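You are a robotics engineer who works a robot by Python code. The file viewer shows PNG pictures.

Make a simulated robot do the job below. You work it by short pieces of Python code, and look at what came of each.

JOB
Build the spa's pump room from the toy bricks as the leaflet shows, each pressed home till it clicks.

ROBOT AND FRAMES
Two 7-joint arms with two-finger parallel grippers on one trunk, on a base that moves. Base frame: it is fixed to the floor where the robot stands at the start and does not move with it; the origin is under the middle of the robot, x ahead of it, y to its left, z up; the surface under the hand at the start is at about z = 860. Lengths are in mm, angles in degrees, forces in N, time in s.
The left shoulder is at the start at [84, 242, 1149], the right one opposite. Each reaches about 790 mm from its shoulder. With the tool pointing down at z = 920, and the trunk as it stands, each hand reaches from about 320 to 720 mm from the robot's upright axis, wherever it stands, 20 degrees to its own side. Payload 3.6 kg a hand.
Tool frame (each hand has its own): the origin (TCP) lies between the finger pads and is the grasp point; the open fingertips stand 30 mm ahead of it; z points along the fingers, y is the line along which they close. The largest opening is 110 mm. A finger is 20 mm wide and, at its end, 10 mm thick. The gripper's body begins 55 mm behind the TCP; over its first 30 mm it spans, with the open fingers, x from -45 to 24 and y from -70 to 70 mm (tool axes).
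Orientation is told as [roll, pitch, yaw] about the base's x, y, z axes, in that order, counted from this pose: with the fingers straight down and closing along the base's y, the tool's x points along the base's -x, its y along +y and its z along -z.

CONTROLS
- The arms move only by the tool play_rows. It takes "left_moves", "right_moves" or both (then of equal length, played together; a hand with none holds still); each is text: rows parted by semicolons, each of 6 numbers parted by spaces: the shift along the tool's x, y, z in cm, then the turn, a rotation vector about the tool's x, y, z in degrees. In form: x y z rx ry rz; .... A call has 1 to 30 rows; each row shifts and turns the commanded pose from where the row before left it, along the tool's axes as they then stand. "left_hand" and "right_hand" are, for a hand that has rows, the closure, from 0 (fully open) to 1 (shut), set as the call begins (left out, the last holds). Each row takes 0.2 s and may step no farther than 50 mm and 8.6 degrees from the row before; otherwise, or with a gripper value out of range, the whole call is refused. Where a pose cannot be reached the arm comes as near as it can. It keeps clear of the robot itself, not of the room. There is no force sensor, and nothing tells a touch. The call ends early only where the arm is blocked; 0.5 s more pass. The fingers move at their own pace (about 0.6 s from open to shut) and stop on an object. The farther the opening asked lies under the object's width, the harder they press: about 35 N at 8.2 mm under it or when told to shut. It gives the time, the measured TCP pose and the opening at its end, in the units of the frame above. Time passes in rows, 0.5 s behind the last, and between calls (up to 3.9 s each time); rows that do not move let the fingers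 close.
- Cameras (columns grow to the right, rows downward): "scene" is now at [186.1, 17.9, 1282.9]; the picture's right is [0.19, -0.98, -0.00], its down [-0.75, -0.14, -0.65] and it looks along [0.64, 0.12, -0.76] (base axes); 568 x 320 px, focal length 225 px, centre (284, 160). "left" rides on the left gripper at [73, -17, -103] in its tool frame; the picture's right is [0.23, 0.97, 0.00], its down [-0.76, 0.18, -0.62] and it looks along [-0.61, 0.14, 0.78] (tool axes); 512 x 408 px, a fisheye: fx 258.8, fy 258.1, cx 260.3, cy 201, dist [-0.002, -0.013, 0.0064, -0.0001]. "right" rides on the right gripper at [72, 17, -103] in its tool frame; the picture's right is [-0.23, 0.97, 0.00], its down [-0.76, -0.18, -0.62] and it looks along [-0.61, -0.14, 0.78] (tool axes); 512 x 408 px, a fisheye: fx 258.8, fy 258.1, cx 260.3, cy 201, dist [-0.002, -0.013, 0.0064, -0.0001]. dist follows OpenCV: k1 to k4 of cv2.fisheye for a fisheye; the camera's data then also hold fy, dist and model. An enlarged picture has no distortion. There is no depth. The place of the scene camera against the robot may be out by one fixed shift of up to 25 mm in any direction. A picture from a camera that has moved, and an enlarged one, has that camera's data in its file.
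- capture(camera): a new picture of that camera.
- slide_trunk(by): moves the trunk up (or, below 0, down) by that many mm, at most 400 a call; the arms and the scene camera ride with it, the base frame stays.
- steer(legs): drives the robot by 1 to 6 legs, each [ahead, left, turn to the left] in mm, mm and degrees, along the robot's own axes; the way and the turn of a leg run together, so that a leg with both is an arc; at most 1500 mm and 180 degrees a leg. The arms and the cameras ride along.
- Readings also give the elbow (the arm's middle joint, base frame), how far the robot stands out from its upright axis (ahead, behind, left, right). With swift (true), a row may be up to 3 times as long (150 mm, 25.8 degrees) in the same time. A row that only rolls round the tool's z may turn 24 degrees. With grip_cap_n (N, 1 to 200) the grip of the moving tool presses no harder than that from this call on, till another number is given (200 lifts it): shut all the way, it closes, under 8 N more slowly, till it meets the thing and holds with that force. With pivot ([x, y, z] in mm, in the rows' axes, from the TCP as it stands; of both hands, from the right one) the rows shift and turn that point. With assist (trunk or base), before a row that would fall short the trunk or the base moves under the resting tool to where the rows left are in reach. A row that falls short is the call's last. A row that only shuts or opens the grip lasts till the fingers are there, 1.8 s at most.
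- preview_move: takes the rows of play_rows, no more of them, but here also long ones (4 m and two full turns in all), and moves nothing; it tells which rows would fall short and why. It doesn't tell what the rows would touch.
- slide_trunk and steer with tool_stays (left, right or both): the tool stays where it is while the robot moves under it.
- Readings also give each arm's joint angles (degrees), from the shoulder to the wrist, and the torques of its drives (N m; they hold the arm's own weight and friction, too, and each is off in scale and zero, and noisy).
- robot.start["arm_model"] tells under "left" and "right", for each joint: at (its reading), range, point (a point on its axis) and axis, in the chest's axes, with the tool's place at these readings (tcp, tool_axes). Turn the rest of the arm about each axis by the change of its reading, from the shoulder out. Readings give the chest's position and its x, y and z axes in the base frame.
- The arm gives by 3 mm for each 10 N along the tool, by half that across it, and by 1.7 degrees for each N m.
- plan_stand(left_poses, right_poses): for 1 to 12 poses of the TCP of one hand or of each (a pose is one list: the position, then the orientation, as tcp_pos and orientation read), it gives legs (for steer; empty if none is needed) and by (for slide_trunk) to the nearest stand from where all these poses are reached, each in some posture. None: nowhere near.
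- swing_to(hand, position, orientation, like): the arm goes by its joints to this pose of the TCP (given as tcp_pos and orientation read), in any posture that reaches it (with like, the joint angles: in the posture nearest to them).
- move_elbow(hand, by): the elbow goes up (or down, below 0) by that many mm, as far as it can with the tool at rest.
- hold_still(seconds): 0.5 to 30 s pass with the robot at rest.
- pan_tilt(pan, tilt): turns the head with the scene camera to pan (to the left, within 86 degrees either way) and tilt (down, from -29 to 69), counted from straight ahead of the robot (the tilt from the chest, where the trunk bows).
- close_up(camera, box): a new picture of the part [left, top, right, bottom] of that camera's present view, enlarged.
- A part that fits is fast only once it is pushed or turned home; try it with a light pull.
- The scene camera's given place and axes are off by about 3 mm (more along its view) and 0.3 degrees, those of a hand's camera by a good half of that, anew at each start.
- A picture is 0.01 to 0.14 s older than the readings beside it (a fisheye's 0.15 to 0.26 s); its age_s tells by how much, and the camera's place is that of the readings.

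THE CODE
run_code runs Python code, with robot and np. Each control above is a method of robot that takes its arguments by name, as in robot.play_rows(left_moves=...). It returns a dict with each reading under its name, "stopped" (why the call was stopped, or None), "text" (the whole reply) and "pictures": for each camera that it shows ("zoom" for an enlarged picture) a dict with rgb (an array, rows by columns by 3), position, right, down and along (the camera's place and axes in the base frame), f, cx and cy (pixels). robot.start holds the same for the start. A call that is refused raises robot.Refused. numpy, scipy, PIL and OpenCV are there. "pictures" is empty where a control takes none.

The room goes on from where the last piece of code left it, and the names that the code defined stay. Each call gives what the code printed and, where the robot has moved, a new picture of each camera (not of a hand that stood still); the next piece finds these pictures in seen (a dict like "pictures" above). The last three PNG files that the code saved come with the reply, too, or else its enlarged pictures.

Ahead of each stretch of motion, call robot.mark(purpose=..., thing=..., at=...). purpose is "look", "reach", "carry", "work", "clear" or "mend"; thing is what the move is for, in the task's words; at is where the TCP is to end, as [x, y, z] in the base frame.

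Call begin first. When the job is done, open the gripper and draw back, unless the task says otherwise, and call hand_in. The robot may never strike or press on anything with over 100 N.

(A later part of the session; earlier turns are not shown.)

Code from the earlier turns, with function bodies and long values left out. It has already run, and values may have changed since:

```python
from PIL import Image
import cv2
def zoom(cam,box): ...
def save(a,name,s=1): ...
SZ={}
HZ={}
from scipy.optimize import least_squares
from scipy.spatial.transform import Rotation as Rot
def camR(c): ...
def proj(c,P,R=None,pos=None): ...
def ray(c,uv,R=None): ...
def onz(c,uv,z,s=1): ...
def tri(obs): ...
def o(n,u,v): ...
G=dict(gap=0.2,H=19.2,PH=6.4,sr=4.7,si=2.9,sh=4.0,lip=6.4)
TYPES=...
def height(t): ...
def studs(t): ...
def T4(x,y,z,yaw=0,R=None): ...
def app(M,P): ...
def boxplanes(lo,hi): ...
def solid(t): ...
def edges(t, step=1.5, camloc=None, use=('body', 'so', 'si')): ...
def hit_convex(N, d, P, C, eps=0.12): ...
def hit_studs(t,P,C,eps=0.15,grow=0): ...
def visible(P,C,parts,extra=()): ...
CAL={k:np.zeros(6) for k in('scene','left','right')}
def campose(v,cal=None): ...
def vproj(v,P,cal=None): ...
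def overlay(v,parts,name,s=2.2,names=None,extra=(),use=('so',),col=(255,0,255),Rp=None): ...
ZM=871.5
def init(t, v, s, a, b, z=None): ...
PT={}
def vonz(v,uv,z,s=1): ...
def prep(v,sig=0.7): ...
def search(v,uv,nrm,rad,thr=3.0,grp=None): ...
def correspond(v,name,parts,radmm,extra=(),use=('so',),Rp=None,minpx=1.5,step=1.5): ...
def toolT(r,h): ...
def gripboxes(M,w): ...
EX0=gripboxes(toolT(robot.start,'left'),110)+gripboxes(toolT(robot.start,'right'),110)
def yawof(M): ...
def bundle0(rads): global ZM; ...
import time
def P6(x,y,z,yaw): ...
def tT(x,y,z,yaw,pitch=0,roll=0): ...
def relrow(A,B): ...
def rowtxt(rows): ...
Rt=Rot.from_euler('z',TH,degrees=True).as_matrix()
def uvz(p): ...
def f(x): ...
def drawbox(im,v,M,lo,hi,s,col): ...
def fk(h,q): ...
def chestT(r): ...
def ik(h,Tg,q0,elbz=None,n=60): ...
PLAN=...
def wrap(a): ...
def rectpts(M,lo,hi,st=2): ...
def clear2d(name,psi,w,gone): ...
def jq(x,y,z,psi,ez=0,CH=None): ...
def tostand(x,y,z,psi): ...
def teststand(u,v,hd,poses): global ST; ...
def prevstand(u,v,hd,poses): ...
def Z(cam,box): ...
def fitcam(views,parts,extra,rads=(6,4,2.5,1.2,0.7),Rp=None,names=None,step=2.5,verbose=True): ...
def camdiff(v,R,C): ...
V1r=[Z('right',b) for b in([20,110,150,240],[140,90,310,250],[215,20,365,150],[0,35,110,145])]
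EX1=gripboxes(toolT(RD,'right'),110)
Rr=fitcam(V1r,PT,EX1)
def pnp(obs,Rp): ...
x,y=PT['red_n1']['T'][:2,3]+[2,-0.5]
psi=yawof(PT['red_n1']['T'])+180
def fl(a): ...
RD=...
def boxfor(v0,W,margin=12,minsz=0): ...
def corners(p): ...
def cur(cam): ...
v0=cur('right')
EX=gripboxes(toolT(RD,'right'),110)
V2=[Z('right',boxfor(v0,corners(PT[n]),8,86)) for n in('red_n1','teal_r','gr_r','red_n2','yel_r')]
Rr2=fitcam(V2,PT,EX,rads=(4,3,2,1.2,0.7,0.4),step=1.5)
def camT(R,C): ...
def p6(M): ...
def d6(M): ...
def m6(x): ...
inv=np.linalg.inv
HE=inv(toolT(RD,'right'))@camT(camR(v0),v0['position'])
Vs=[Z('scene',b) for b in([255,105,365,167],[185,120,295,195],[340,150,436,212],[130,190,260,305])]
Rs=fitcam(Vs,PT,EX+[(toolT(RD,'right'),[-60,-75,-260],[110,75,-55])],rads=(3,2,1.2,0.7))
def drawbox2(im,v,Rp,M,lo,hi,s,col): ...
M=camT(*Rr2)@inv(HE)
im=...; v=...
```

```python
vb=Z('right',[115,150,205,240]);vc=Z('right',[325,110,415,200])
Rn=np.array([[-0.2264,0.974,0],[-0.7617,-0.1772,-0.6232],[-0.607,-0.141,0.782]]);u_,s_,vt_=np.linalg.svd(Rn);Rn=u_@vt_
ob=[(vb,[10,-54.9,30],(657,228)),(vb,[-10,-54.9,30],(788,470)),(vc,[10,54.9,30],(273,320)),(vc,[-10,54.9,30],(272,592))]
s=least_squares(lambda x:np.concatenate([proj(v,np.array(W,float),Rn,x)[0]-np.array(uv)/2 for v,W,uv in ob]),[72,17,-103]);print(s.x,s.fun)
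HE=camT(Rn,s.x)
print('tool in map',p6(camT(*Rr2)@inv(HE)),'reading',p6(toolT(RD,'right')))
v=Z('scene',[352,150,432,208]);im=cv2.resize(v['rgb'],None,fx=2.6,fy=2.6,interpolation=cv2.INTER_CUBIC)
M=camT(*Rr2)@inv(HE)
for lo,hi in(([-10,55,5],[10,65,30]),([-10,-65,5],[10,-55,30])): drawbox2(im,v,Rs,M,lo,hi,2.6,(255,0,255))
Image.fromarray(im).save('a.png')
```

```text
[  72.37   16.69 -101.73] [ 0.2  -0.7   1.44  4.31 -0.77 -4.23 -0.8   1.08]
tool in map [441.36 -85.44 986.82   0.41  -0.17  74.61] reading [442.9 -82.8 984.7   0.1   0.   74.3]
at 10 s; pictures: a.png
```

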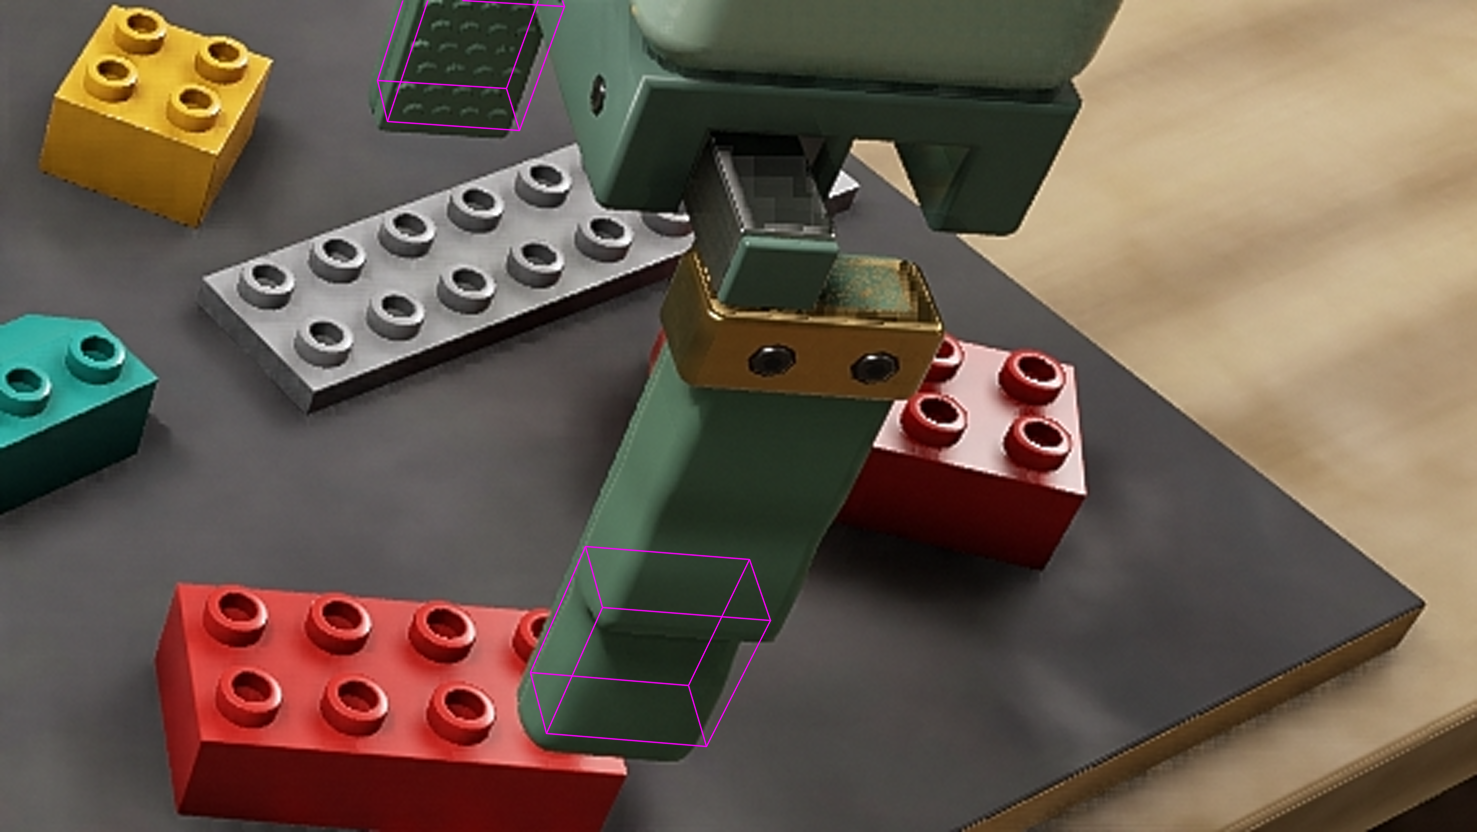

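```python
def lin(c,Tp,Rp):
    W=app(Tp,c['P']);uv=proj(c['v'],W,*Rp);r=((uv-c['q'])*c['n']).sum(1)
    g=np.stack([((proj(c['v'],W+0.05*Tp[:3,k],*Rp)-uv)*c['n']).sum(1)/0.05 for k in range(3)],1)
    return r,g
def factor(views,name,parts,Rp,rad,extra,use=('so',),step=1.5,geo=False,neff=40,nobottom=False):
    Tp=parts[name]['T'];t=parts[name]['t'];A=[];b=[];tot=0;mm=[]
    for v in views:
        c=correspond(v,name,parts,rad,extra,use=use,Rp=Rp,step=step)
        if not c or len(c['w'])<6: continue
        r,g=lin(c,Tp,Rp);P=c['P'];K=c['K'];J=np.c_[g,np.cross(P,g)*np.pi/180]
        if geo:
            nx,ny,hh=TYPES[t];S=studs(t);ds=P[:,None,:2]-S[None];ds=ds[np.arange(len(P)),np.linalg.norm(ds,axis=2).argmin(1)]/G['sr']
            onx=(abs(abs(P[:,0])-(nx*8-G['gap']/2))<1e-3)*np.sign(P[:,0]);ony=(abs(abs(P[:,1])-(ny*8-G['gap']/2))<1e-3)*np.sign(P[:,1])
            top=P[:,2]>height(t)-1e-3
            J=np.c_[J,-0.5*(onx*g[:,0]+ony*g[:,1])*(K<3),top*g[:,2]*(hh=='PH'),(K==3)*(ds*g[:,:2]).sum(1),(K==3)*g[:,2],(K==2)*g[:,2]]
            r=r+(K==2)*g[:,2]*SINK
        sc=max(0.6,rad*0.35*c['pxmm']);w=c['w']/np.sqrt(1+(r/sc)**2)
        if nobottom: w=w*np.where(K==2,0.3,1)
        sig=np.hypot(0.4,0.08*c['pxmm'])
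        A.append(J*w[:,None]/sig);b.append(r*w/sig);tot+=c['tot'];mm.append(r/c['pxmm'])
    if not A: return None
    A=np.concatenate(A);b=np.concatenate(b);n=len(b);k=np.sqrt(min(1,neff*(3 if t=='base' else 1)/n))
    Rq=np.linalg.qr(np.c_[A,b]*k,mode='r');m=A.shape[1]
    return dict(name=name,M0i=inv(inv(camT(*Rp))@Tp),A=Rq[:m,:m],b=Rq[:m,m],n=n,tot=tot,med=np.median(abs(np.concatenate(mm))))
def tw(M): return np.array([M[0,3],M[1,3],M[2,3],(M[2,1]-M[1,2])*28.648,(M[0,2]-M[2,0])*28.648,(M[1,0]-M[0,1])*28.648])
def rinv(M):
    O=np.eye(4);O[:3,:3]=M[:3,:3].T;O[:3,3]=-M[:3,:3].T@M[:3,3];return O
def m6(x):
    M=np.eye(4);M[:3,:3]=cv2.Rodrigues(np.radians(np.array(x[3:6],float)))[0];M[:3,3]=x[:3];return M
def RpOf(Tc): return Tc[:3,:3].T,Tc[:3,3]
def fres(F,Tci,Tp,geo=None):
    d=tw(F['M0i']@Tci@Tp)
    return F['A']@(d if geo is None else np.r_[d,geo])+F['b']
SINK=0.0
CAL0=dict(scene=np.array([0.06,0.13,-0.38,0,0,0]),shift=np.array([-12.83,-6.05,-6.76]),left=np.array([-0.04,0.15,-0.01,1.02,0.5,1.3]),right=np.array([-0.1,-0.07,0.17,-1.38,0.06,-0.93]))
GR=[dict(n='s0',views=list(SZ.values()),T=camT(*campose(SZ['mid'],CAL0)),ex=EX0),
    dict(n='l0',views=[HZ[k] for k in('l1','l2','l3')],T=camT(*campose(HZ['l1'],CAL0)),ex=EX0),
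    dict(n='r0',views=[HZ[k] for k in('r1','r2')],T=camT(*campose(HZ['r1'],CAL0)),ex=EX0,tool=tT(387.4,-134.2,1133.9,0,0.1)),
    dict(n='r1',views=V1r,T=camT(*Rr),ex=EX1,tool=tT(385.4,243.6,1135.9,36.7,0.1)),
    dict(n='s2',views=Vs+[Z('scene',[130,135,230,200])],T=camT(*Rs),ex=EX+[(toolT(RD,'right'),[-60,-75,-260],[110,75,-55])]),
    dict(n='r2',views=V2,T=camT(*Rr2),ex=EX,tool=toolT(RD,'right'))]
def bundle(GR,rad,geo=True,fingers=ob):
    global HE,ZM,SINK
    names=list(PT);Fs=[(gi,F) for gi,g in enumerate(GR) for n in names for F in [factor(g['views'],n,PT,RpOf(g['T']),rad,g['ex'],geo=True,step=2)] if F and F['n']>15]
    N=len(names);k=3*N
    def un(x):
        Ts={n:PT[n]['T']@m6([x[3*i],x[3*i+1],x[k],0,0,x[3*i+2]]) for i,n in enumerate(names)}
        return Ts,[g['T']@m6(x[k+1+6*i:k+7+6*i]) for i,g in enumerate(GR)],HE@m6(x[-11:-5]),x[-5:]
    HEn=camT(Rn,[72.5,17.2,-103.3])
    def f(x):
        Ts,Tc,he,ge=un(x);Ti=[rinv(T) for T in Tc];hi=rinv(he)
        res=[fres(F,Ti[gi],Ts[F['name']],ge) for gi,F in Fs]
        for g,T in zip(GR,Tc):
            if 'tool' in g: res.append(tw(rinv(g['tool'])@T@hi)/[.7,.7,.7,.1,.1,.1])
        res.append(tw(rinv(HEn)@he)/[1.5,1.5,1.5,.17,.17,.17])
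        res+= [(proj(v,np.array(W,float),*RpOf(he))[0]-np.array(uv)/2)/5 for v,W,uv in fingers]
        return np.r_[np.concatenate(res),ge/(1.0 if geo else 1e-4),x[3*names.index('rnd')+2]]
    s=least_squares(f,np.zeros(k+1+6*len(GR)+11),max_nfev=4);Ts,Tc,HE,ge=un(s.x)
    for n in names: PT[n]['T']=Ts[n]
    for g,T in zip(GR,Tc): g['T']=T
    ZM=PT['base']['T'][2,3]
    for a,b in zip(('gap','PH','sr','sh'),ge): G[a]+=b
    SINK+=ge[4]
    print(rad,'ZM',round(ZM,2),{a:round(b,2) for a,b in G.items()},round(SINK,2),'HE',HE[:3,3],tw(rinv(HEn)@HE)[3:],'med',np.median([F['med'] for _,F in Fs]).round(3))
t=time.time()
for rad in(1.2,0.7,0.5,0.5): bundle(GR,rad)
for g in GR:
    if 'tool' in g: print(g['n'],tw(rinv(g['tool'])@g['T']@rinv(HE)))
print(time.time()-t)
for n,p in PT.items(): print(n,p['T'][:2,3],round(yawof(p['T']),1),end='; ')
v=Z('scene',[352,150,432,208]);im=cv2.resize(v['rgb'],None,fx=2.6,fy=2.6,interpolation=cv2.INTER_CUBIC)
M=GR[5]['T']@inv(HE)
for lo,hi in(([-10,55,5],[10,65,30]),([-10,-65,5],[10,-55,30])): drawbox2(im,v,RpOf(GR[4]['T']),M,lo,hi,2.6,(255,0,255))
Image.fromarray(im).save('a.png')
```

```text
1.2 ZM 870.27 {'gap': np.float64(0.21), 'H': 19.2, 'PH': np.float64(6.28), 'sr': np.float64(4.67), 'si': 2.9, 'sh': np.float64(4.11), 'lip': 6.4} 0.41 HE [  73.32   16.68 -103.08] [-0.03  0.15 -0.06] med 0.204
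0.7 ZM 869.29 {'gap': np.float64(0.2), 'H': 19.2, 'PH': np.float64(6.25), 'sr': np.float64(4.66), 'si': 2.9, 'sh': np.float64(4.13), 'lip': 6.4} 0.5 HE [  72.8    16.63 -102.21] [-0.04  0.12 -0.03] med 0.162
0.5 ZM 869.3 {'gap': np.float64(0.2), 'H': 19.2, 'PH': np.float64(6.25), 'sr': np.float64(4.66), 'si': 2.9, 'sh': np.float64(4.14), 'lip': 6.4} 0.53 HE [  72.8    16.62 -102.2 ] [-0.04  0.12 -0.03] med 0.167
0.5 ZM 869.3 {'gap': np.float64(0.19), 'H': 19.2, 'PH': np.float64(6.25), 'sr': np.float64(4.66), 'si': 2.9, 'sh': np.float64(4.14), 'lip': 6.4} 0.54 HE [  72.8    16.62 -102.2 ] [-0.04  0.12 -0.03] med 0.162
r0 [-0.16 -0.19 -0.93  0.04  0.    0.04]
r1 [-0.92  1.19  0.32 -0.01  0.03  0.05]
r2 [ 1.31 -0.17  0.61 -0.08 -0.06 -0.12]
34.50897288322449
base [696.   -10.96] 19.1; red_fr [ 778.66 -114.85] -31.0; red_fl [748.03 122.28] -106.3; red_n1 [441.9  -81.84] -105.5; red_n2 [ 487.54 -190.3 ] -119.2; yel_r [ 583.95 -101.09] -131.5; yel_f [712.08 189.22] -116.0; yel_n [320.88 304.22] -98.9; lblue [638.28 306.95] -75.7; wh_f [636.65 106.87] -82.4; wh_1 [469.06 227.35] -63.0; wh_2 [394.74 230.81] -60.6; wh_3 [339.22 212.79] -115.8; y6_m [556.92 254.28] -90.4; win [550.25 157.92] -113.7; gr_l [420.43 341.42] -69.4; gr_r [ 544.75 -160.51] -75.0; teal_l [698.14 252.75] -19.7; teal_r [514.21 -34.57] 108.6; y6_l [594.32 403.56] 40.0; rnd [375.19 270.73] 0.0;
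at 10 s; pictures: a.png
```

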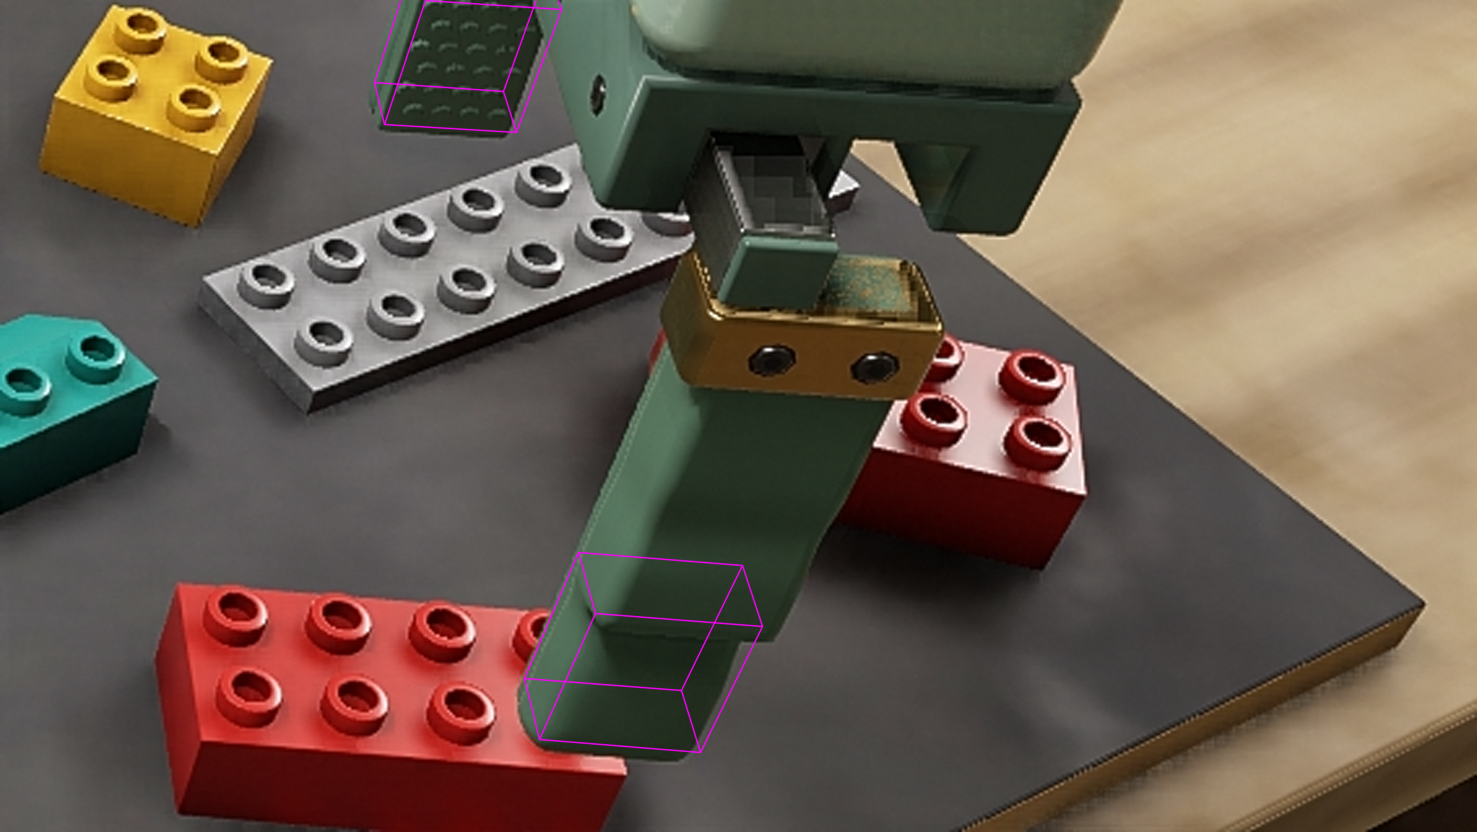

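```python
HE[:3,3]=[73.5,16.6,-102.8];G['PH']=6.4;G['sh']=4.1;G['sr']=4.68;G['gap']=0.2
from scipy.spatial.transform import Slerp
def mkpath(A,B,via=(),rc=30,vmax=44,wmax=8.0,rot=(0.0,1.0),v0=14,v1=7,acc=16):
    P=[A[:3,3]]+[np.array(p,float) for p in via]+[B[:3,3]];D=[P[0]]
    for k in range(1,len(P)-1):
        a,b,c=P[k-1],P[k],P[k+1];la,lc=np.linalg.norm(a-b),np.linalg.norm(c-b)
        if la<1e-6 or lc<1e-6: continue
        r_=rc[k-1] if isinstance(rc,(list,tuple)) else rc
        ra,rb=r_ if isinstance(r_,tuple) else (r_,r_)
        p=b+(a-b)/la*min(ra,la*(1 if k==1 else .5));q=b+(c-b)/lc*min(rb,lc*(1 if k==len(P)-2 else .5))
        for s in np.linspace(0,1,15): D.append((1-s)**2*p+2*s*(1-s)*b+s*s*q)
    D.append(P[-1]);D=np.array(D);S=np.r_[0,np.cumsum(np.linalg.norm(np.diff(D,axis=0),axis=1)+1e-9)]
    s=np.linspace(0,S[-1],400);X=np.stack([np.interp(s,S,D[:,k]) for k in range(3)],1)
    rv=Rot.from_matrix(A[:3,:3].T@B[:3,:3]).as_rotvec();ang=np.degrees(np.linalg.norm(rv))
    a0,a1=[(q*S[-1] if abs(q)<=1 else (q if q>0 else S[-1]+q)) for q in rot]
    u=np.clip((s-a0)/max(a1-a0,1e-6),0,1);u=0.5*u+0.5*u*u*(3-2*u)
    ds=S[-1]/399;v=np.minimum(vmax,np.minimum(np.sqrt(v0**2+2*acc*s),np.sqrt(v1**2+2*acc*0.7*(S[-1]-s))))
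    dt=np.maximum(ds/((v[1:]+v[:-1])/2),np.diff(u)*ang/wmax);Tt=np.r_[0,np.cumsum(dt)];n=max(1,int(np.ceil(Tt[-1])))
    out=[]
    for t in np.linspace(0,Tt[-1],n+1)[1:]:
        out.append(T4(*[np.interp(t,Tt,X[:,k]) for k in range(3)],R=A[:3,:3]@Rot.from_rotvec(rv*np.interp(t,Tt,u)).as_matrix()))
    return out
def rowsof(A,poses):
    rows=[]
    for B in poses: rows.append(relrow(A,B));A=B
    return rows
def closure(w): return float(np.clip(1-w/110,0,1))
LOG=[]
def play(poses,w=None,**kw):
    global CMD,RD
    a=dict(right_moves=rowtxt(rowsof(CMD,poses)))
    if w is not None: a['right_hand']=closure(w)
    RD=robot.play_rows(**a,**kw);CMD=poses[-1]
    e=tw(rinv(CMD)@toolT(RD,'right'));LOG.append((CMD,RD))
    print('t',RD['clock'],'rows',len(poses),'stop',RD['stopped'],'tcp',RD['right_tcp_pos'],RD['right_orientation'],'err(tool)',e,'w',RD['right_width'],'q',RD['right_joint angles'])
    return RD
def prev(poses,A=None): return robot.preview_move(right_moves=rowtxt(rowsof(CMD if A is None else A,poses)))['text']
def mark(p,thing,M): robot.mark(purpose=p,thing=thing,at=fl(M[:3,3]))
CMD=tT(*fl([x,y,985]),round(psi,2))
def graspT(name,psi,tip,dx=0):
    p=PT[name]['T'];return tT(p[0,3],p[1,3],p[2,3]+30+tip,psi)@T4(dx,0,0)
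Gp=graspT('red_n1',yawof(PT['red_n1']['T'])+180,6.5);ps=mkpath(CMD,Gp);print(prev(ps),len(ps))
if 'every row' in prev(ps):
    mark('reach','red 2x4 brick',Gp);play(ps,w=47);print(RD['text'])
```

```text
every row is in reach 4
t 11.6 rows 4 stop None tcp [440.7, -82.0, 906.8] [0.0, 0.1, 74.4] err(tool) [ 0.47  1.11 -1.   -0.    0.1   0.05] w 47.2 q [93.2, 115.6, -97.5, 143.0, 109.2, -94.8, 18.9]
clock: 11.6
left_tcp_pos: [213.8, 588.1, 1171.4]
left_orientation: [0.0, -0.2, 36.8]
left_width: 110.0
left_joint angles: [139.0, 47.7, -101.0, 100.6, 164.6, -128.6, 99.7]
left_joint torques: [16.82, -3.94, 8.13, -3.48, 0.06, 0.0, 0.07]
left_elbow: [-60.4, 641.7, 1284.0]
right_tcp_pos: [440.7, -82.0, 906.8]
right_orientation: [0.0, 0.1, 74.4]
right_width: 47.2
right_joint angles: [93.2, 115.6, -97.5, 143.0, 109.2, -94.8, 18.9]
right_joint torques: [-0.18, 2.24, 3.78, 0.21, -0.26, 0.02, 0.14]
right_elbow: [292.8, -322.3, 1156.1]
right joints allow a turn about the tool's z of: [150.0, -220.0]
trunk travel left (down, up): [-266.0, 497.0]
robot x, y, heading: [-10.2, 117.1, 36.7]
stands out: [510.0, 325.0, 524.0, 601.0]
chest position: [46.1, 158.7, 1149.9]
chest axes: [[0.7879, 0.5878, -0.1833], [-0.598, 0.8015, 0.0001], [0.147, 0.1096, 0.9831]]
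head pan, tilt: [-45.9, 42.0]
at 12 s; pictures: scene, right
```

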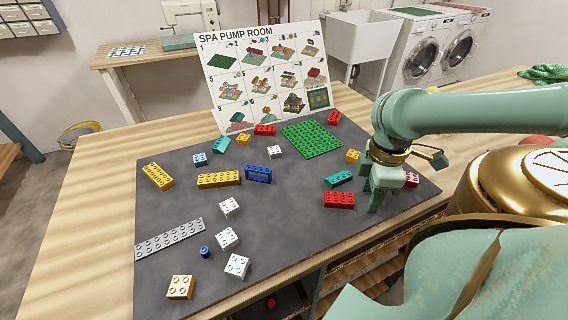

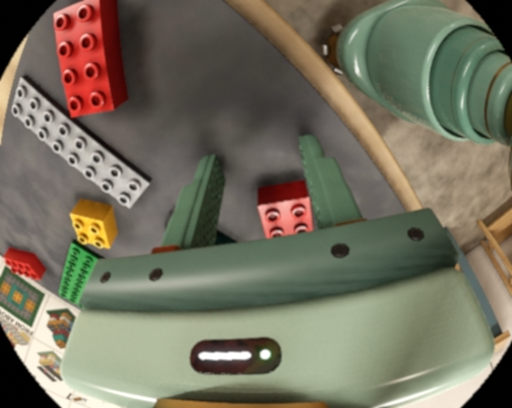

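```python
v=Z('scene',[305,150,435,223]);save(v['rgb'],'a.png',2.6)
v2=Z('right',[170,110,370,260]);save(v2['rgb'],'b.png',2.2)
print(RD['pictures']['scene']['age_s'],RD['pictures']['right']['age_s'])
print(rowtxt(rowsof(tT(*fl([x,y,985]),round(psi,2)),ps)))
```

```text
Traceback (most recent call last):
  File "code32", line 4, in <module>
    print(RD['pictures']['scene']['age_s'],RD['pictures']['right']['age_s'])
          ~~~~~~~~~~~~~~^^^^^^^^^
KeyError: 'scene'
at 12 s; pictures: a.png, b.png
```

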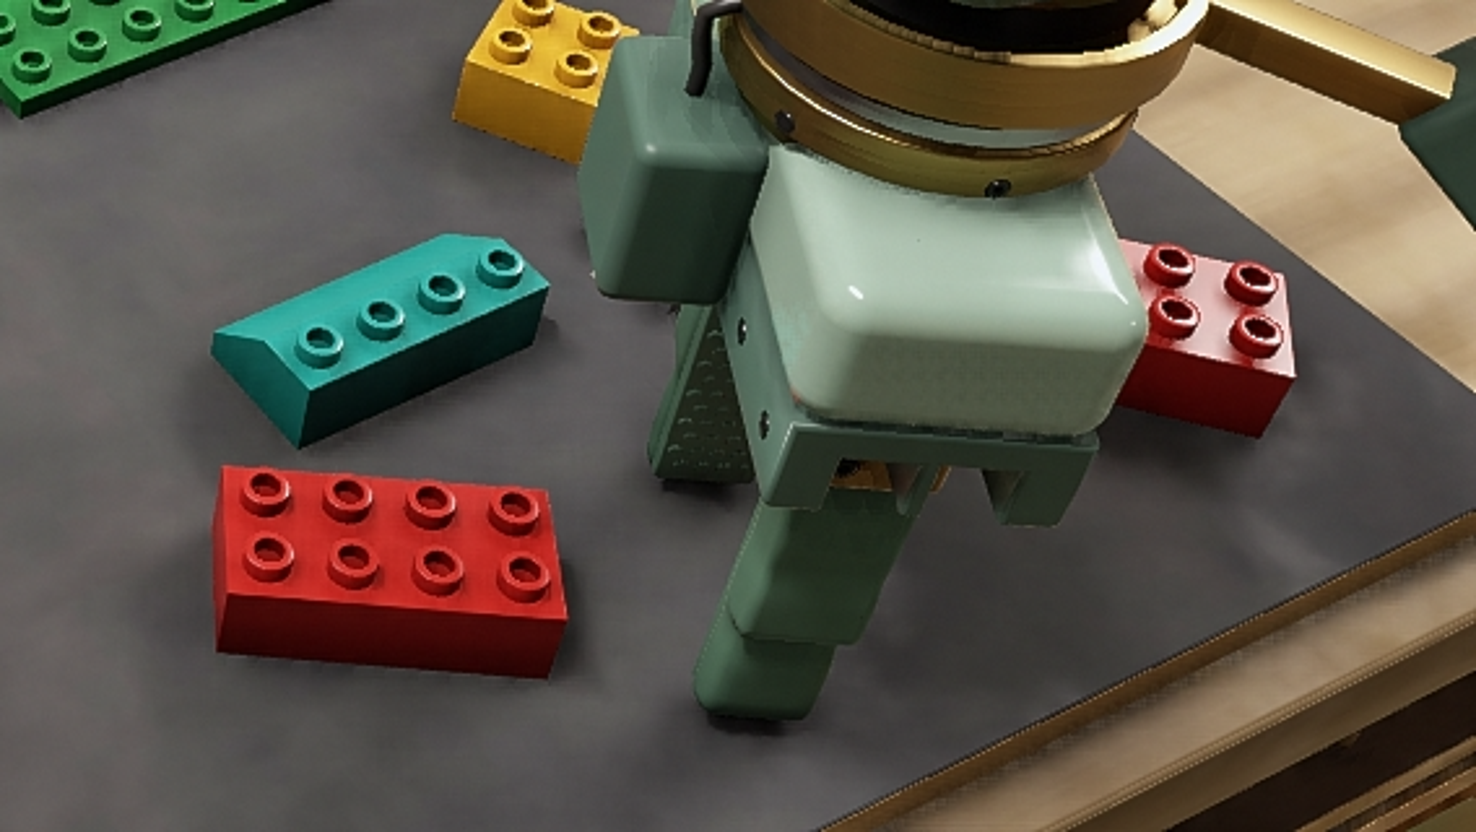

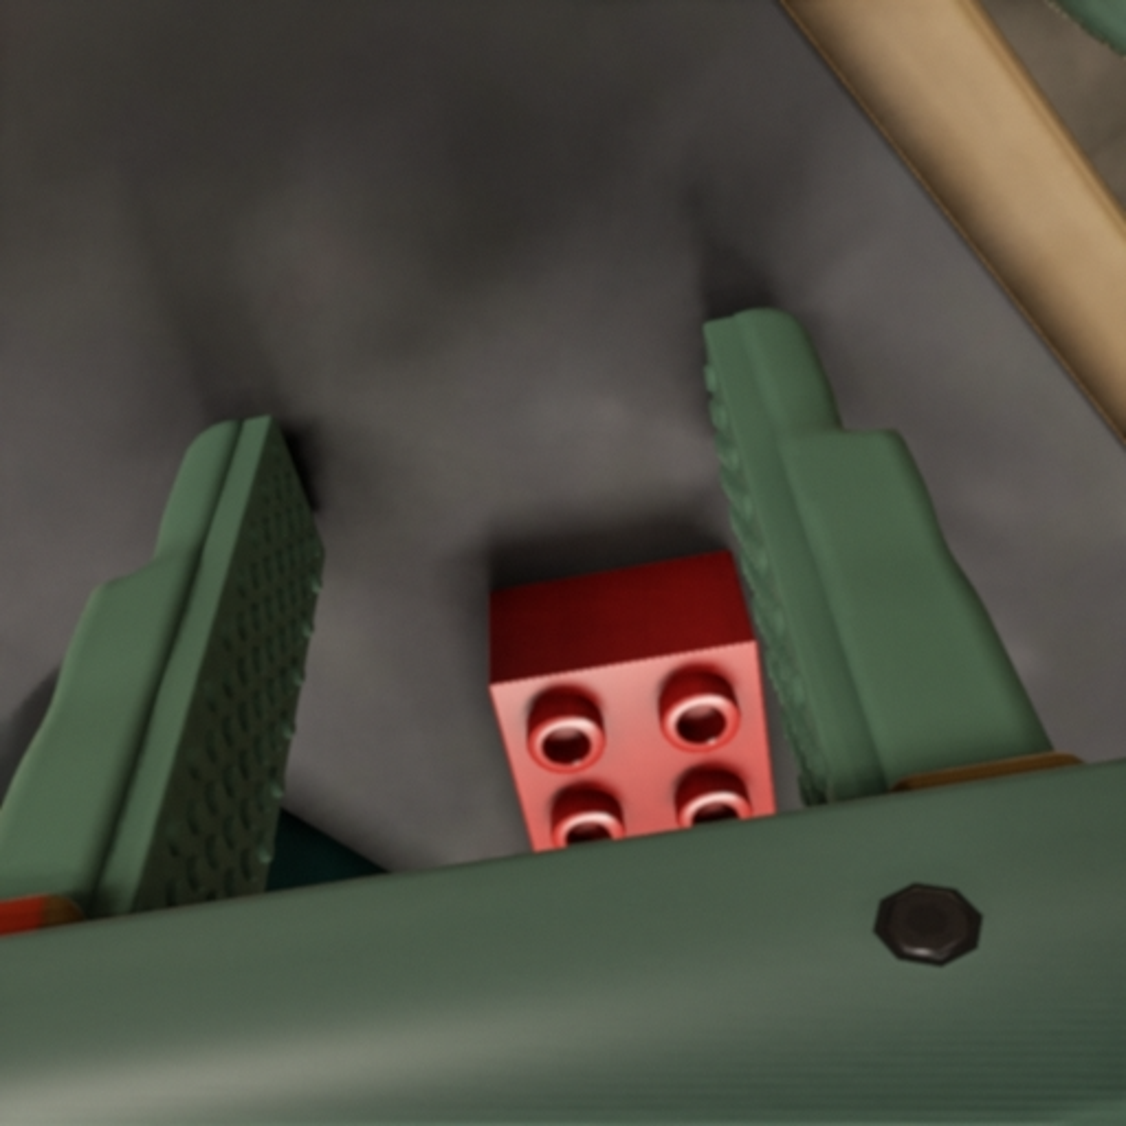

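```python
def armbox(M): return [(M,[-60,-75,-300],[115,75,-53])]
def gripboxes(M,w):
    return [(M,[-11,w/2-0.3,0],[11,w/2+11,31]),(M,[-11,-w/2-11,0],[11,-w/2+0.3,31]),(M,[-15,w/2-0.3,-60],[15,w/2+17,8]),(M,[-15,-w/2-17,-60],[15,-w/2+0.3,8]),(M,[-24,-60,-100],[22.5,60,-54])]
def fitpart(groups,name,parts,rads,dof=(0,1,5),extra=(),verbose=True):
    for rad in rads:
        Fs=[(factor(vs,name,parts,RpOf(Tc),rad,ex,use=('so',) if rad<1.3 else ()),rinv(Tc)) for vs,Tc,ex in groups];Fs=[f for f in Fs if f[0]]
        if not Fs: return None
        def un(x):
            d=np.zeros(6);d[list(dof)]=x;return parts[name]['T']@m6(d)
        s=least_squares(lambda x:np.r_[np.concatenate([fres(F,Ti,un(x)) for F,Ti in Fs]),x*0.05],np.zeros(len(dof)),max_nfev=5);parts[name]['T']=un(s.x)
    return [(F['n'],F['tot'],round(F['med'],2)) for F,_ in Fs]
SCB=([255,105,365,167],[185,120,295,195],[305,150,435,223],[130,190,260,305],[130,135,230,200])
Vs=[Z('scene',b) for b in SCB];M=toolT(RD,'right');EXs=gripboxes(M,47)+armbox(M)
Rs=fitcam(Vs,PT,EXs,rads=(4,3,2,1.2,0.7),names=[n for n in PT if n!='red_n1']);print(camdiff(Vs[0],*Rs))
def vonz2(v,Rp,uv,z,s):
    d=ray(v,np.array(uv)/s,Rp[0]);return Rp[1]+d*(z-Rp[1][2])/d[2]
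A=vonz2(v,Rs,(227,594),ZM+19.2,2.6);B=vonz2(v,Rs,(567,618),ZM+19.2,2.6);e=(B-A)/np.linalg.norm(B-A);c=(A+B)/2+16*np.array([-e[1],e[0],0])
old={n:p['T'].copy() for n,p in PT.items()}
PT['red_n1']['T']=T4(c[0],c[1],ZM,np.degrees(np.arctan2(e[1],e[0])))
import copy
TP=copy.deepcopy(PT)
for n in PT:
    q=fitpart([(Vs,camT(*Rs),EXs)],n,TP,(2,1,0.6));print(n,q,tw(rinv(old[n])@TP[n]['T'])[[0,1,5]])
PT['red_n1']=TP['red_n1'];print(tw(rinv(M)@PT['red_n1']['T']@np.diag([1,-1,-1,1.])),clear2d('red_n1',yawof(PT['red_n1']['T'])+180,47,[]))
```

```text
n 5685 rms mm 0.124
(array([ 0.07,  0.03, -0.39]), array([ 4.61, 13.34, -1.52]), array([-10.67,  -2.95,  -8.89]))
base [(2198, 2208, np.float64(0.13))] [-0.02  0.03 -0.  ]
red_fr [(304, 308, np.float64(0.11))] [ 0.06 -0.    0.03]
red_fl [(543, 551, np.float64(0.22))] [-0.02  0.09 -0.03]
red_n1 [(295, 302, np.float64(0.13))] [-68.71 -11.57   0.19]
red_n2 None [0. 0. 0.]
yel_r [(42, 42, np.float64(0.16))] [-0.5   0.84  2.69]
yel_f [(208, 210, np.float64(0.14))] [0.02 0.01 0.2 ]
yel_n [(209, 210, np.float64(0.08))] [-0.03  0.02 -0.02]
lblue [(394, 404, np.float64(0.11))] [0.   0.09 0.51]
wh_f [(381, 402, np.float64(0.08))] [ 0.04  0.07 -0.01]
wh_1 [(204, 225, np.float64(0.1))] [-0.01 -0.04  0.14]
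wh_2 [(193, 210, np.float64(0.09))] [0.02 0.01 0.14]
wh_3 [(191, 210, np.float64(0.05))] [-0.05  0.03  0.13]
y6_m [(741, 745, np.float64(0.13))] [-0.04  0.01  0.04]
win [(266, 268, np.float64(0.18))] [0.03 0.03 0.11]
gr_l [(509, 522, np.float64(0.15))] [-0.03 -0.11  0.01]
gr_r None [0. 0. 0.]
teal_l [(568, 580, np.float64(0.22))] [ 0.05 -0.03  0.17]
teal_r [(241, 273, np.float64(0.14))] [-0.31 -0.05  0.  ]
y6_l [(423, 430, np.float64(0.1))] [ 0.08  0.04 -0.06]
rnd [(85, 85, np.float64(0.28))] [0.08 0.1  0.34]
[-69.24  10.52  37.38   0.    -0.1   -0.25] (4, 'teal_r')
at 12 s; pictures: 132_zoom.png, 133_zoom.png, 134_zoom.png
```

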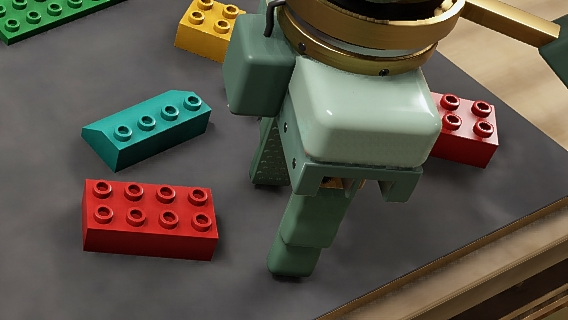

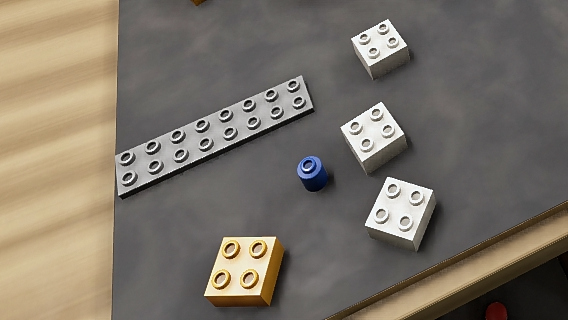

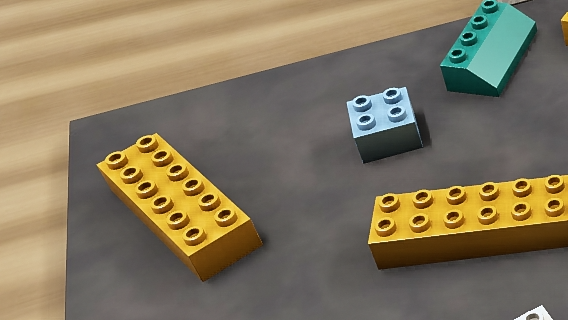

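```python
def setscene(v,Rp):
    a,b,c=camdiff(v,*Rp);CAL['scene'][:3]=a;CAL['shift']=c
Gp=graspT('red_n1',yawof(PT['red_n1']['T'])+180,6.5)
up=np.array([0,0,1.])
ps=mkpath(CMD,Gp,via=[CMD[:3,3]+up*26,Gp[:3,3]+up*34],rc=[(18,25),(22,14)],vmax=32);print(prev(ps),len(ps),[p[:3,3].round().tolist() for p in ps],clear2d('red_n1',yawof(PT['red_n1']['T'])+180,42,[]))
if 'every row' in prev(ps):
    mark('mend','red 2x4 brick',Gp);play(ps,w=42)
    v2=Z('right',[170,90,350,250]);M=toolT(RD,'right');overlay(v2,PT,'a.png',2,Rp=RpOf(M@HE),extra=gripboxes(M,42))
```

```text
every row is in reach 5 [[442.0, -78.0, 926.0], [445.0, -50.0, 935.0], [448.0, -20.0, 937.0], [449.0, -13.0, 918.0], [449.0, -13.0, 906.0]] (6, 'teal_r')
t 13.1 rows 5 stop None tcp [448.8, -13.4, 903.9] [0.1, 0.2, 74.4] err(tool) [ 0.92  0.13  1.9  -0.1   0.2   0.25] w 42.3 q [86.2, 99.6, -89.8, 142.9, 109.3, -95.8, 35.5]
at 13 s; pictures: scene, right, a.png
```

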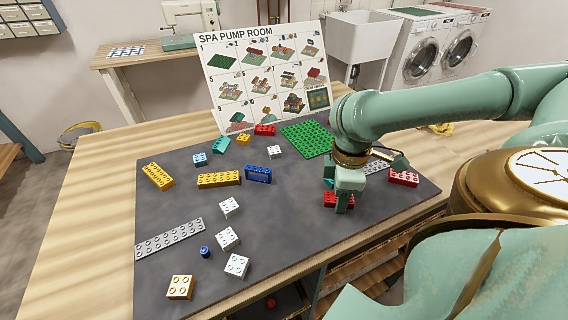

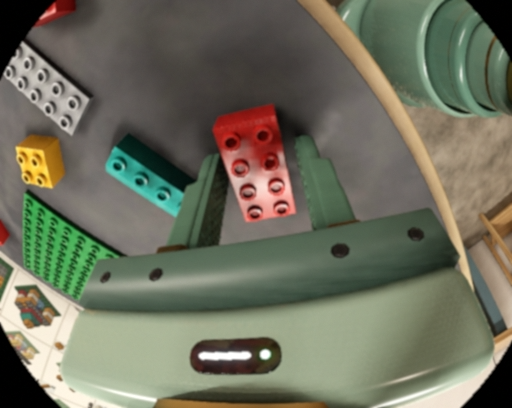

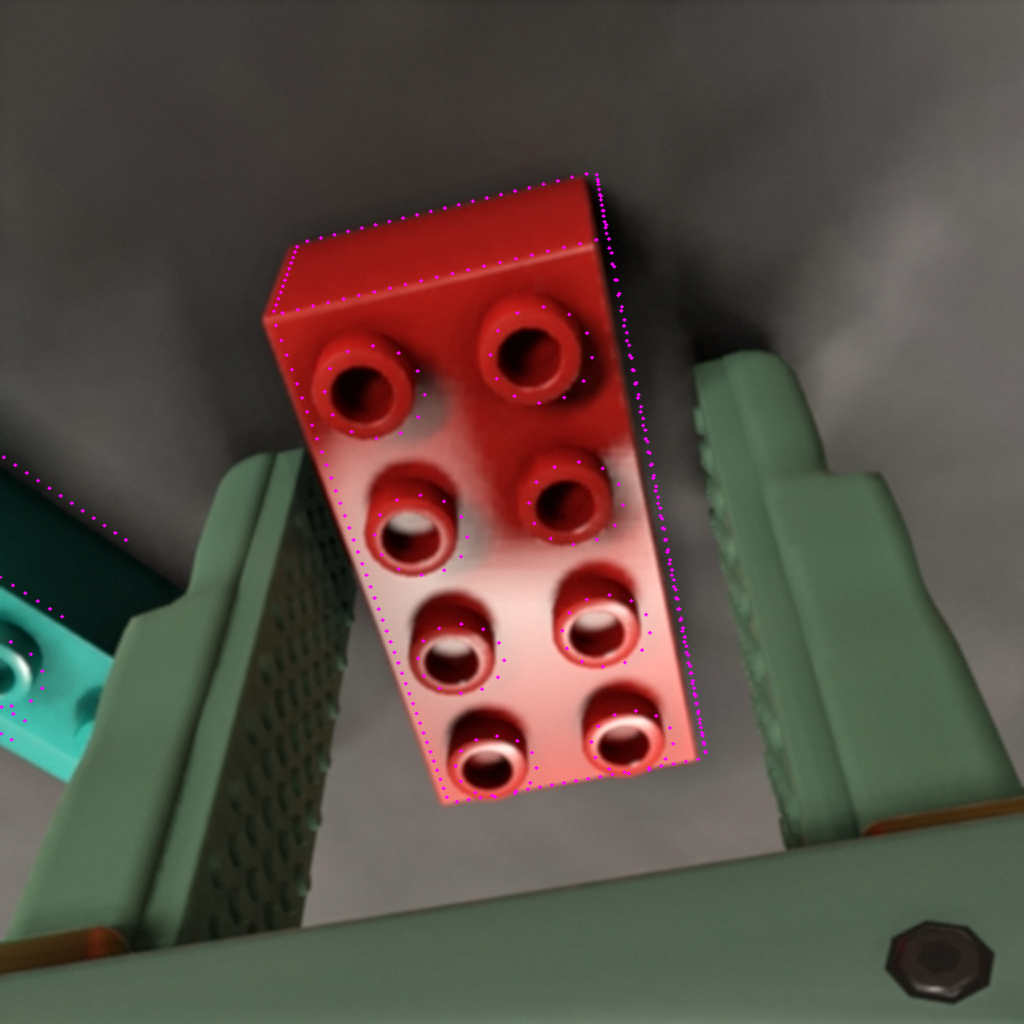

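```python
FLIP=np.diag([1,-1,-1,1.])
FISH=dict(f=258.8,fy=258.1,cx=260.3,cy=201.0,dist=np.array([-0.002,-0.013,0.0064,-0.0001]),model='fisheye')
def hbox(W,Tc,margin=8,minsz=86):
    uv=proj(FISH,W,*RpOf(Tc));lo=uv.min(0)-margin;hi=uv.max(0)+margin;c=(lo+hi)/2;h=np.maximum((hi-lo)/2,minsz/2)
    return [float(max(0,c[0]-h[0])),float(max(0,c[1]-h[1])),float(min(512,c[0]+h[0])),float(min(408,c[1]+h[1]))]
def inhand(name,guess,w,rads=(3,2,1.2,0.7,0.4,0.3),views=None,img=None,tilt=1.0,others=None):
    parts={name:dict(t=PT[name]['t'],T=guess.copy())}
    if others: parts.update(others)
    vs=views or [Z('right',hbox(corners(parts[name]),HE))];ex=gripboxes(np.eye(4),w);Ti=rinv(HE)
    for rad in rads:
        F=factor(vs,name,parts,RpOf(HE),rad,ex,use=('so',) if rad<1.3 else (),step=0.8,neff=80,nobottom=True);T0=parts[name]['T']
        def f(x):
            T=T0@m6(x);d=tw(rinv(guess)@T);return np.r_[fres(F,Ti,T),d/[3,3,3,tilt,tilt,3 if PT[name]['t']!='rnd' else .01]]
        s=least_squares(f,np.zeros(6),max_nfev=6);parts[name]['T']=T0@m6(s.x)
    T=parts[name]['T'];R=T[:3,:3]
    print('inhand',name,'pos',T[:3,3],'tilt(x,y)',np.degrees([R[1,2],-R[0,2]]),'yaw',round(wrap(yawof(T)*4)/4,2),'n',F['n'],F['tot'],'med',round(F['med'],3))
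    if img: overlay(vs[0],parts,img,2,names=[name],Rp=RpOf(HE),extra=ex)
    return T
IH=inhand('red_n1',rinv(CMD)@PT['red_n1']['T'],42)
mark('reach','red 2x4 brick',CMD);play([CMD],w=20)
IH=inhand('red_n1',IH,31,img='a.png')
```

```text
inhand red_n1 pos [-0.98 -1.42 35.93] tilt(x,y) [0.02 1.01] yaw 0.04 n 420 511 med 0.098
t 13.6 rows 1 stop None tcp [448.4, -14.8, 903.5] [0.3, 0.3, 75.1] err(tool) [ 2.38  0.14  2.3  -0.3   0.3  -0.45] w 30.7 q [86.2, 99.7, -89.9, 142.9, 109.2, -95.7, 34.7]
inhand red_n1 pos [-1.49  0.02 33.85] tilt(x,y) [0.23 0.83] yaw -0.04 n 325 348 med 0.074
at 14 s; pictures: scene, right, a.png
```

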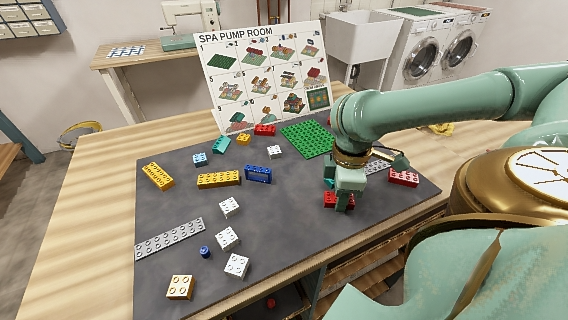

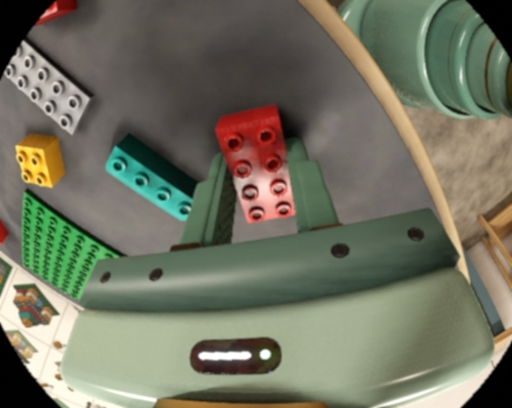

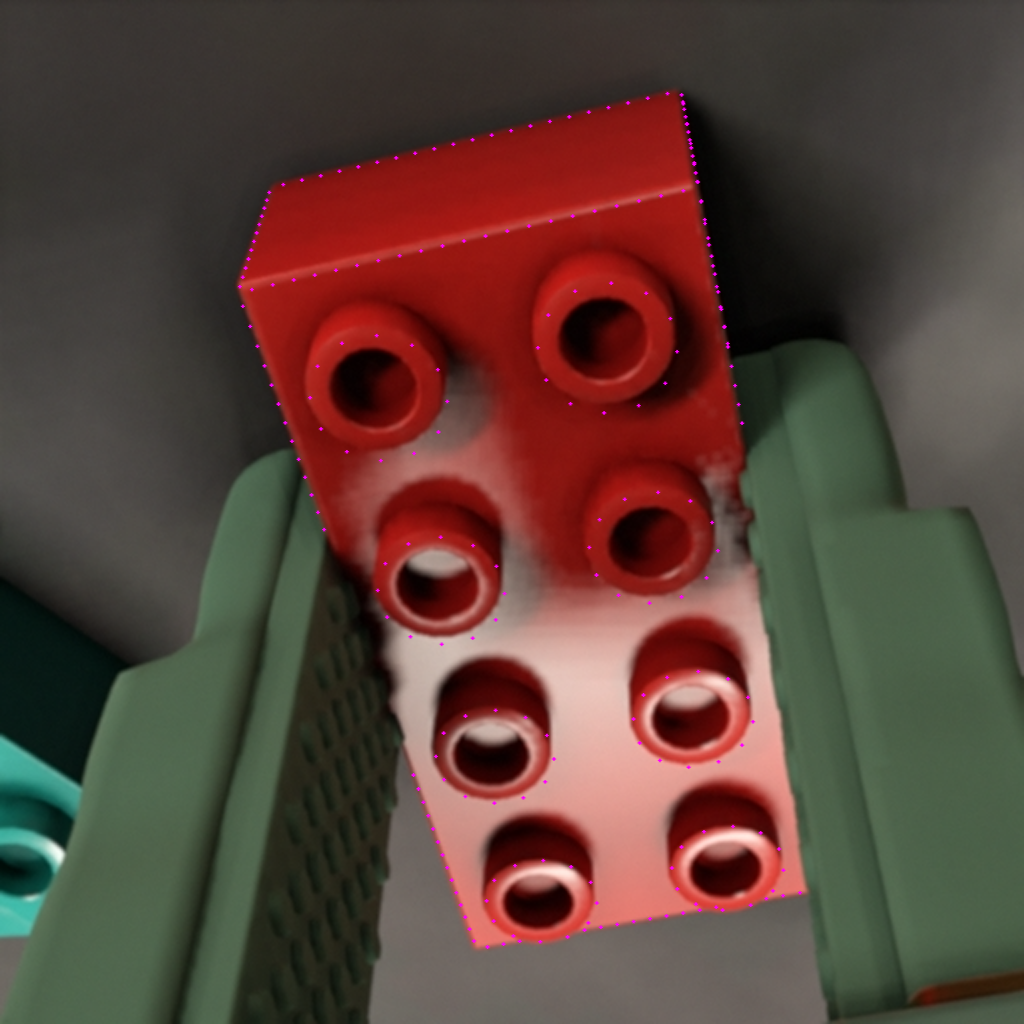

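```python
def boxpts(lo,hi,st=4):
    g=[np.linspace(a,b,max(2,int((b-a)/st)+2)) for a,b in zip(lo,hi)];P=np.stack(np.meshgrid(*g),-1).reshape(-1,3)
    return P[((P==lo)|(P==hi)).any(1)]
def handpts(w):
    B=[([-10,w/2,5],[10,w/2+10,30]),([-10,-w/2-10,5],[10,-w/2,30]),([-14,w/2,-55],[14,w/2+16,5]),([-14,-w/2-16,-55],[14,-w/2,5])]
    return np.concatenate([boxpts(np.array(a,float),np.array(b,float)) for a,b in B]+[boxpts(np.array([-45.,-60,-110]),np.array([24.,60,-55]),15),boxpts(np.array([55.,-10,-135]),np.array([105.,45,-85]),15)])
def sdbox(L,lo,hi):
    d=np.maximum(np.array(lo)-L,L-np.array(hi));return np.linalg.norm(np.maximum(d,0),axis=1)+np.minimum(d.max(1),0)
def clearance(poses,w,held=None,IH=None,skip=(),A=None):
    A=CMD if A is None else A;out=[];P=handpts(w)
    if held:
        nx,ny,_=TYPES[PT[held]['t']];P=np.r_[P,app(IH,boxpts(np.array([-nx*8,-ny*8,0.]),np.array([nx*8,ny*8,height(PT[held]['t'])])))]
    for B in poses:
        best=(999,'')
        for s in(.34,.67,1):
            M=A@m6(d6(rinv(A)@B)*s);W=app(M,P)
            for n,p in PT.items():
                if n==held or n in skip or np.linalg.norm(p['T'][:2,3]-M[:2,3])>230: continue
                nx,ny,_=TYPES[p['t']];L=app(rinv(p['T']),W);h=height(p['t'])
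                d=min(sdbox(L,[-nx*8,-ny*8,0],[nx*8,ny*8,h]).min(),sdbox(L,[-nx*8+3.3,(3.3 if p['t']=='slope' else -ny*8+3.3),0],[nx*8-3.3,ny*8-3.3,h+4.1]).min());best=min(best,(int(round(d)),n))
            U=W@Rt;m=U[:,1]<50
            if m.any(): best=min(best,(int(((797-U[m,0])*0.866+(U[m,2]-866)*0.5).min()),'leaflet'))
        out.append('%d %s'%best);A=B
    return out
PLACE={n:pl for n,pl,_,_ in PLAN}
def placeT(pl,base=None): return (PT['base']['T'] if base is None else base)@T4(pl[0],pl[1],6.4+pl[2],pl[3])
def toolfor(pl,IH,psi,dz=0,base=None):
    D=placeT(pl,base);D=T4(0,0,dz)@D;best=None
    for k in range(4):
        M=D@T4(0,0,0,90*k)@rinv(IH);e=abs(wrap(p6(M)[5]-psi))
        if best is None or e<best[0]: best=(e,M,k)
    return best[1],best[2]
IH=T4(-1.2,0,35.3)@tT(0,0,0,0)@T4(0,0,0,0);IH[:3,:3]=np.diag([1,-1,-1.])
Hv,k=toolfor(PLACE['red_n1'],IH,19,dz=4.1+7);print(p6(Hv),k)
zt=ZM+35.3+42
ps=mkpath(CMD,Hv,via=[[*CMD[:2,3],zt],[*Hv[:2,3],zt]],rc=[(20,25),(50,20)],rot=(25,-15));print(prev(ps),len(ps),clearance(ps,31,'red_n1',IH))
```

```text
[735.56 -31.14 922.1    0.     0.    19.06] 2
every row is in reach 11 ['12 teal_r', '14 teal_r', '19 teal_r', '19 teal_r', '23 teal_r', '32 base', '32 base', '32 base', '29 base', '18 base', '7 base']
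at 14 s; pictures: scene
```

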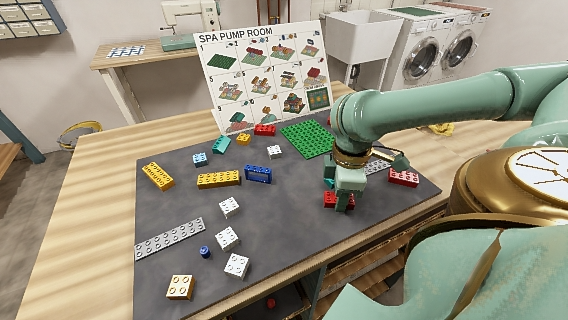

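```python
mark('carry','red 2x4 brick',Hv);play(ps)
M=toolT(RD,'right');PT['red_n1']['T']=M@IH
v2=Z('right',[150,40,370,260]);overlay(v2,PT,'a.png',2.2,Rp=RpOf(M@HE),extra=gripboxes(M,31),use=('si',))
v=Z('scene',[265,105,360,158]);overlay(v,PT,'b.png',2.6,Rp=Rs,extra=gripboxes(M,31),use=('si',));
```

```text
t 16.8 rows 11 stop None tcp [736.1, -31.5, 919.3] [0.0, 0.0, 19.0] err(tool) [-0.39 -0.51  2.8   0.    0.    0.06] w 30.7 q [90.4, 69.4, -84.0, 67.2, 120.5, -103.6, 47.7]
at 17 s; pictures: scene, right, a.png, b.png
```

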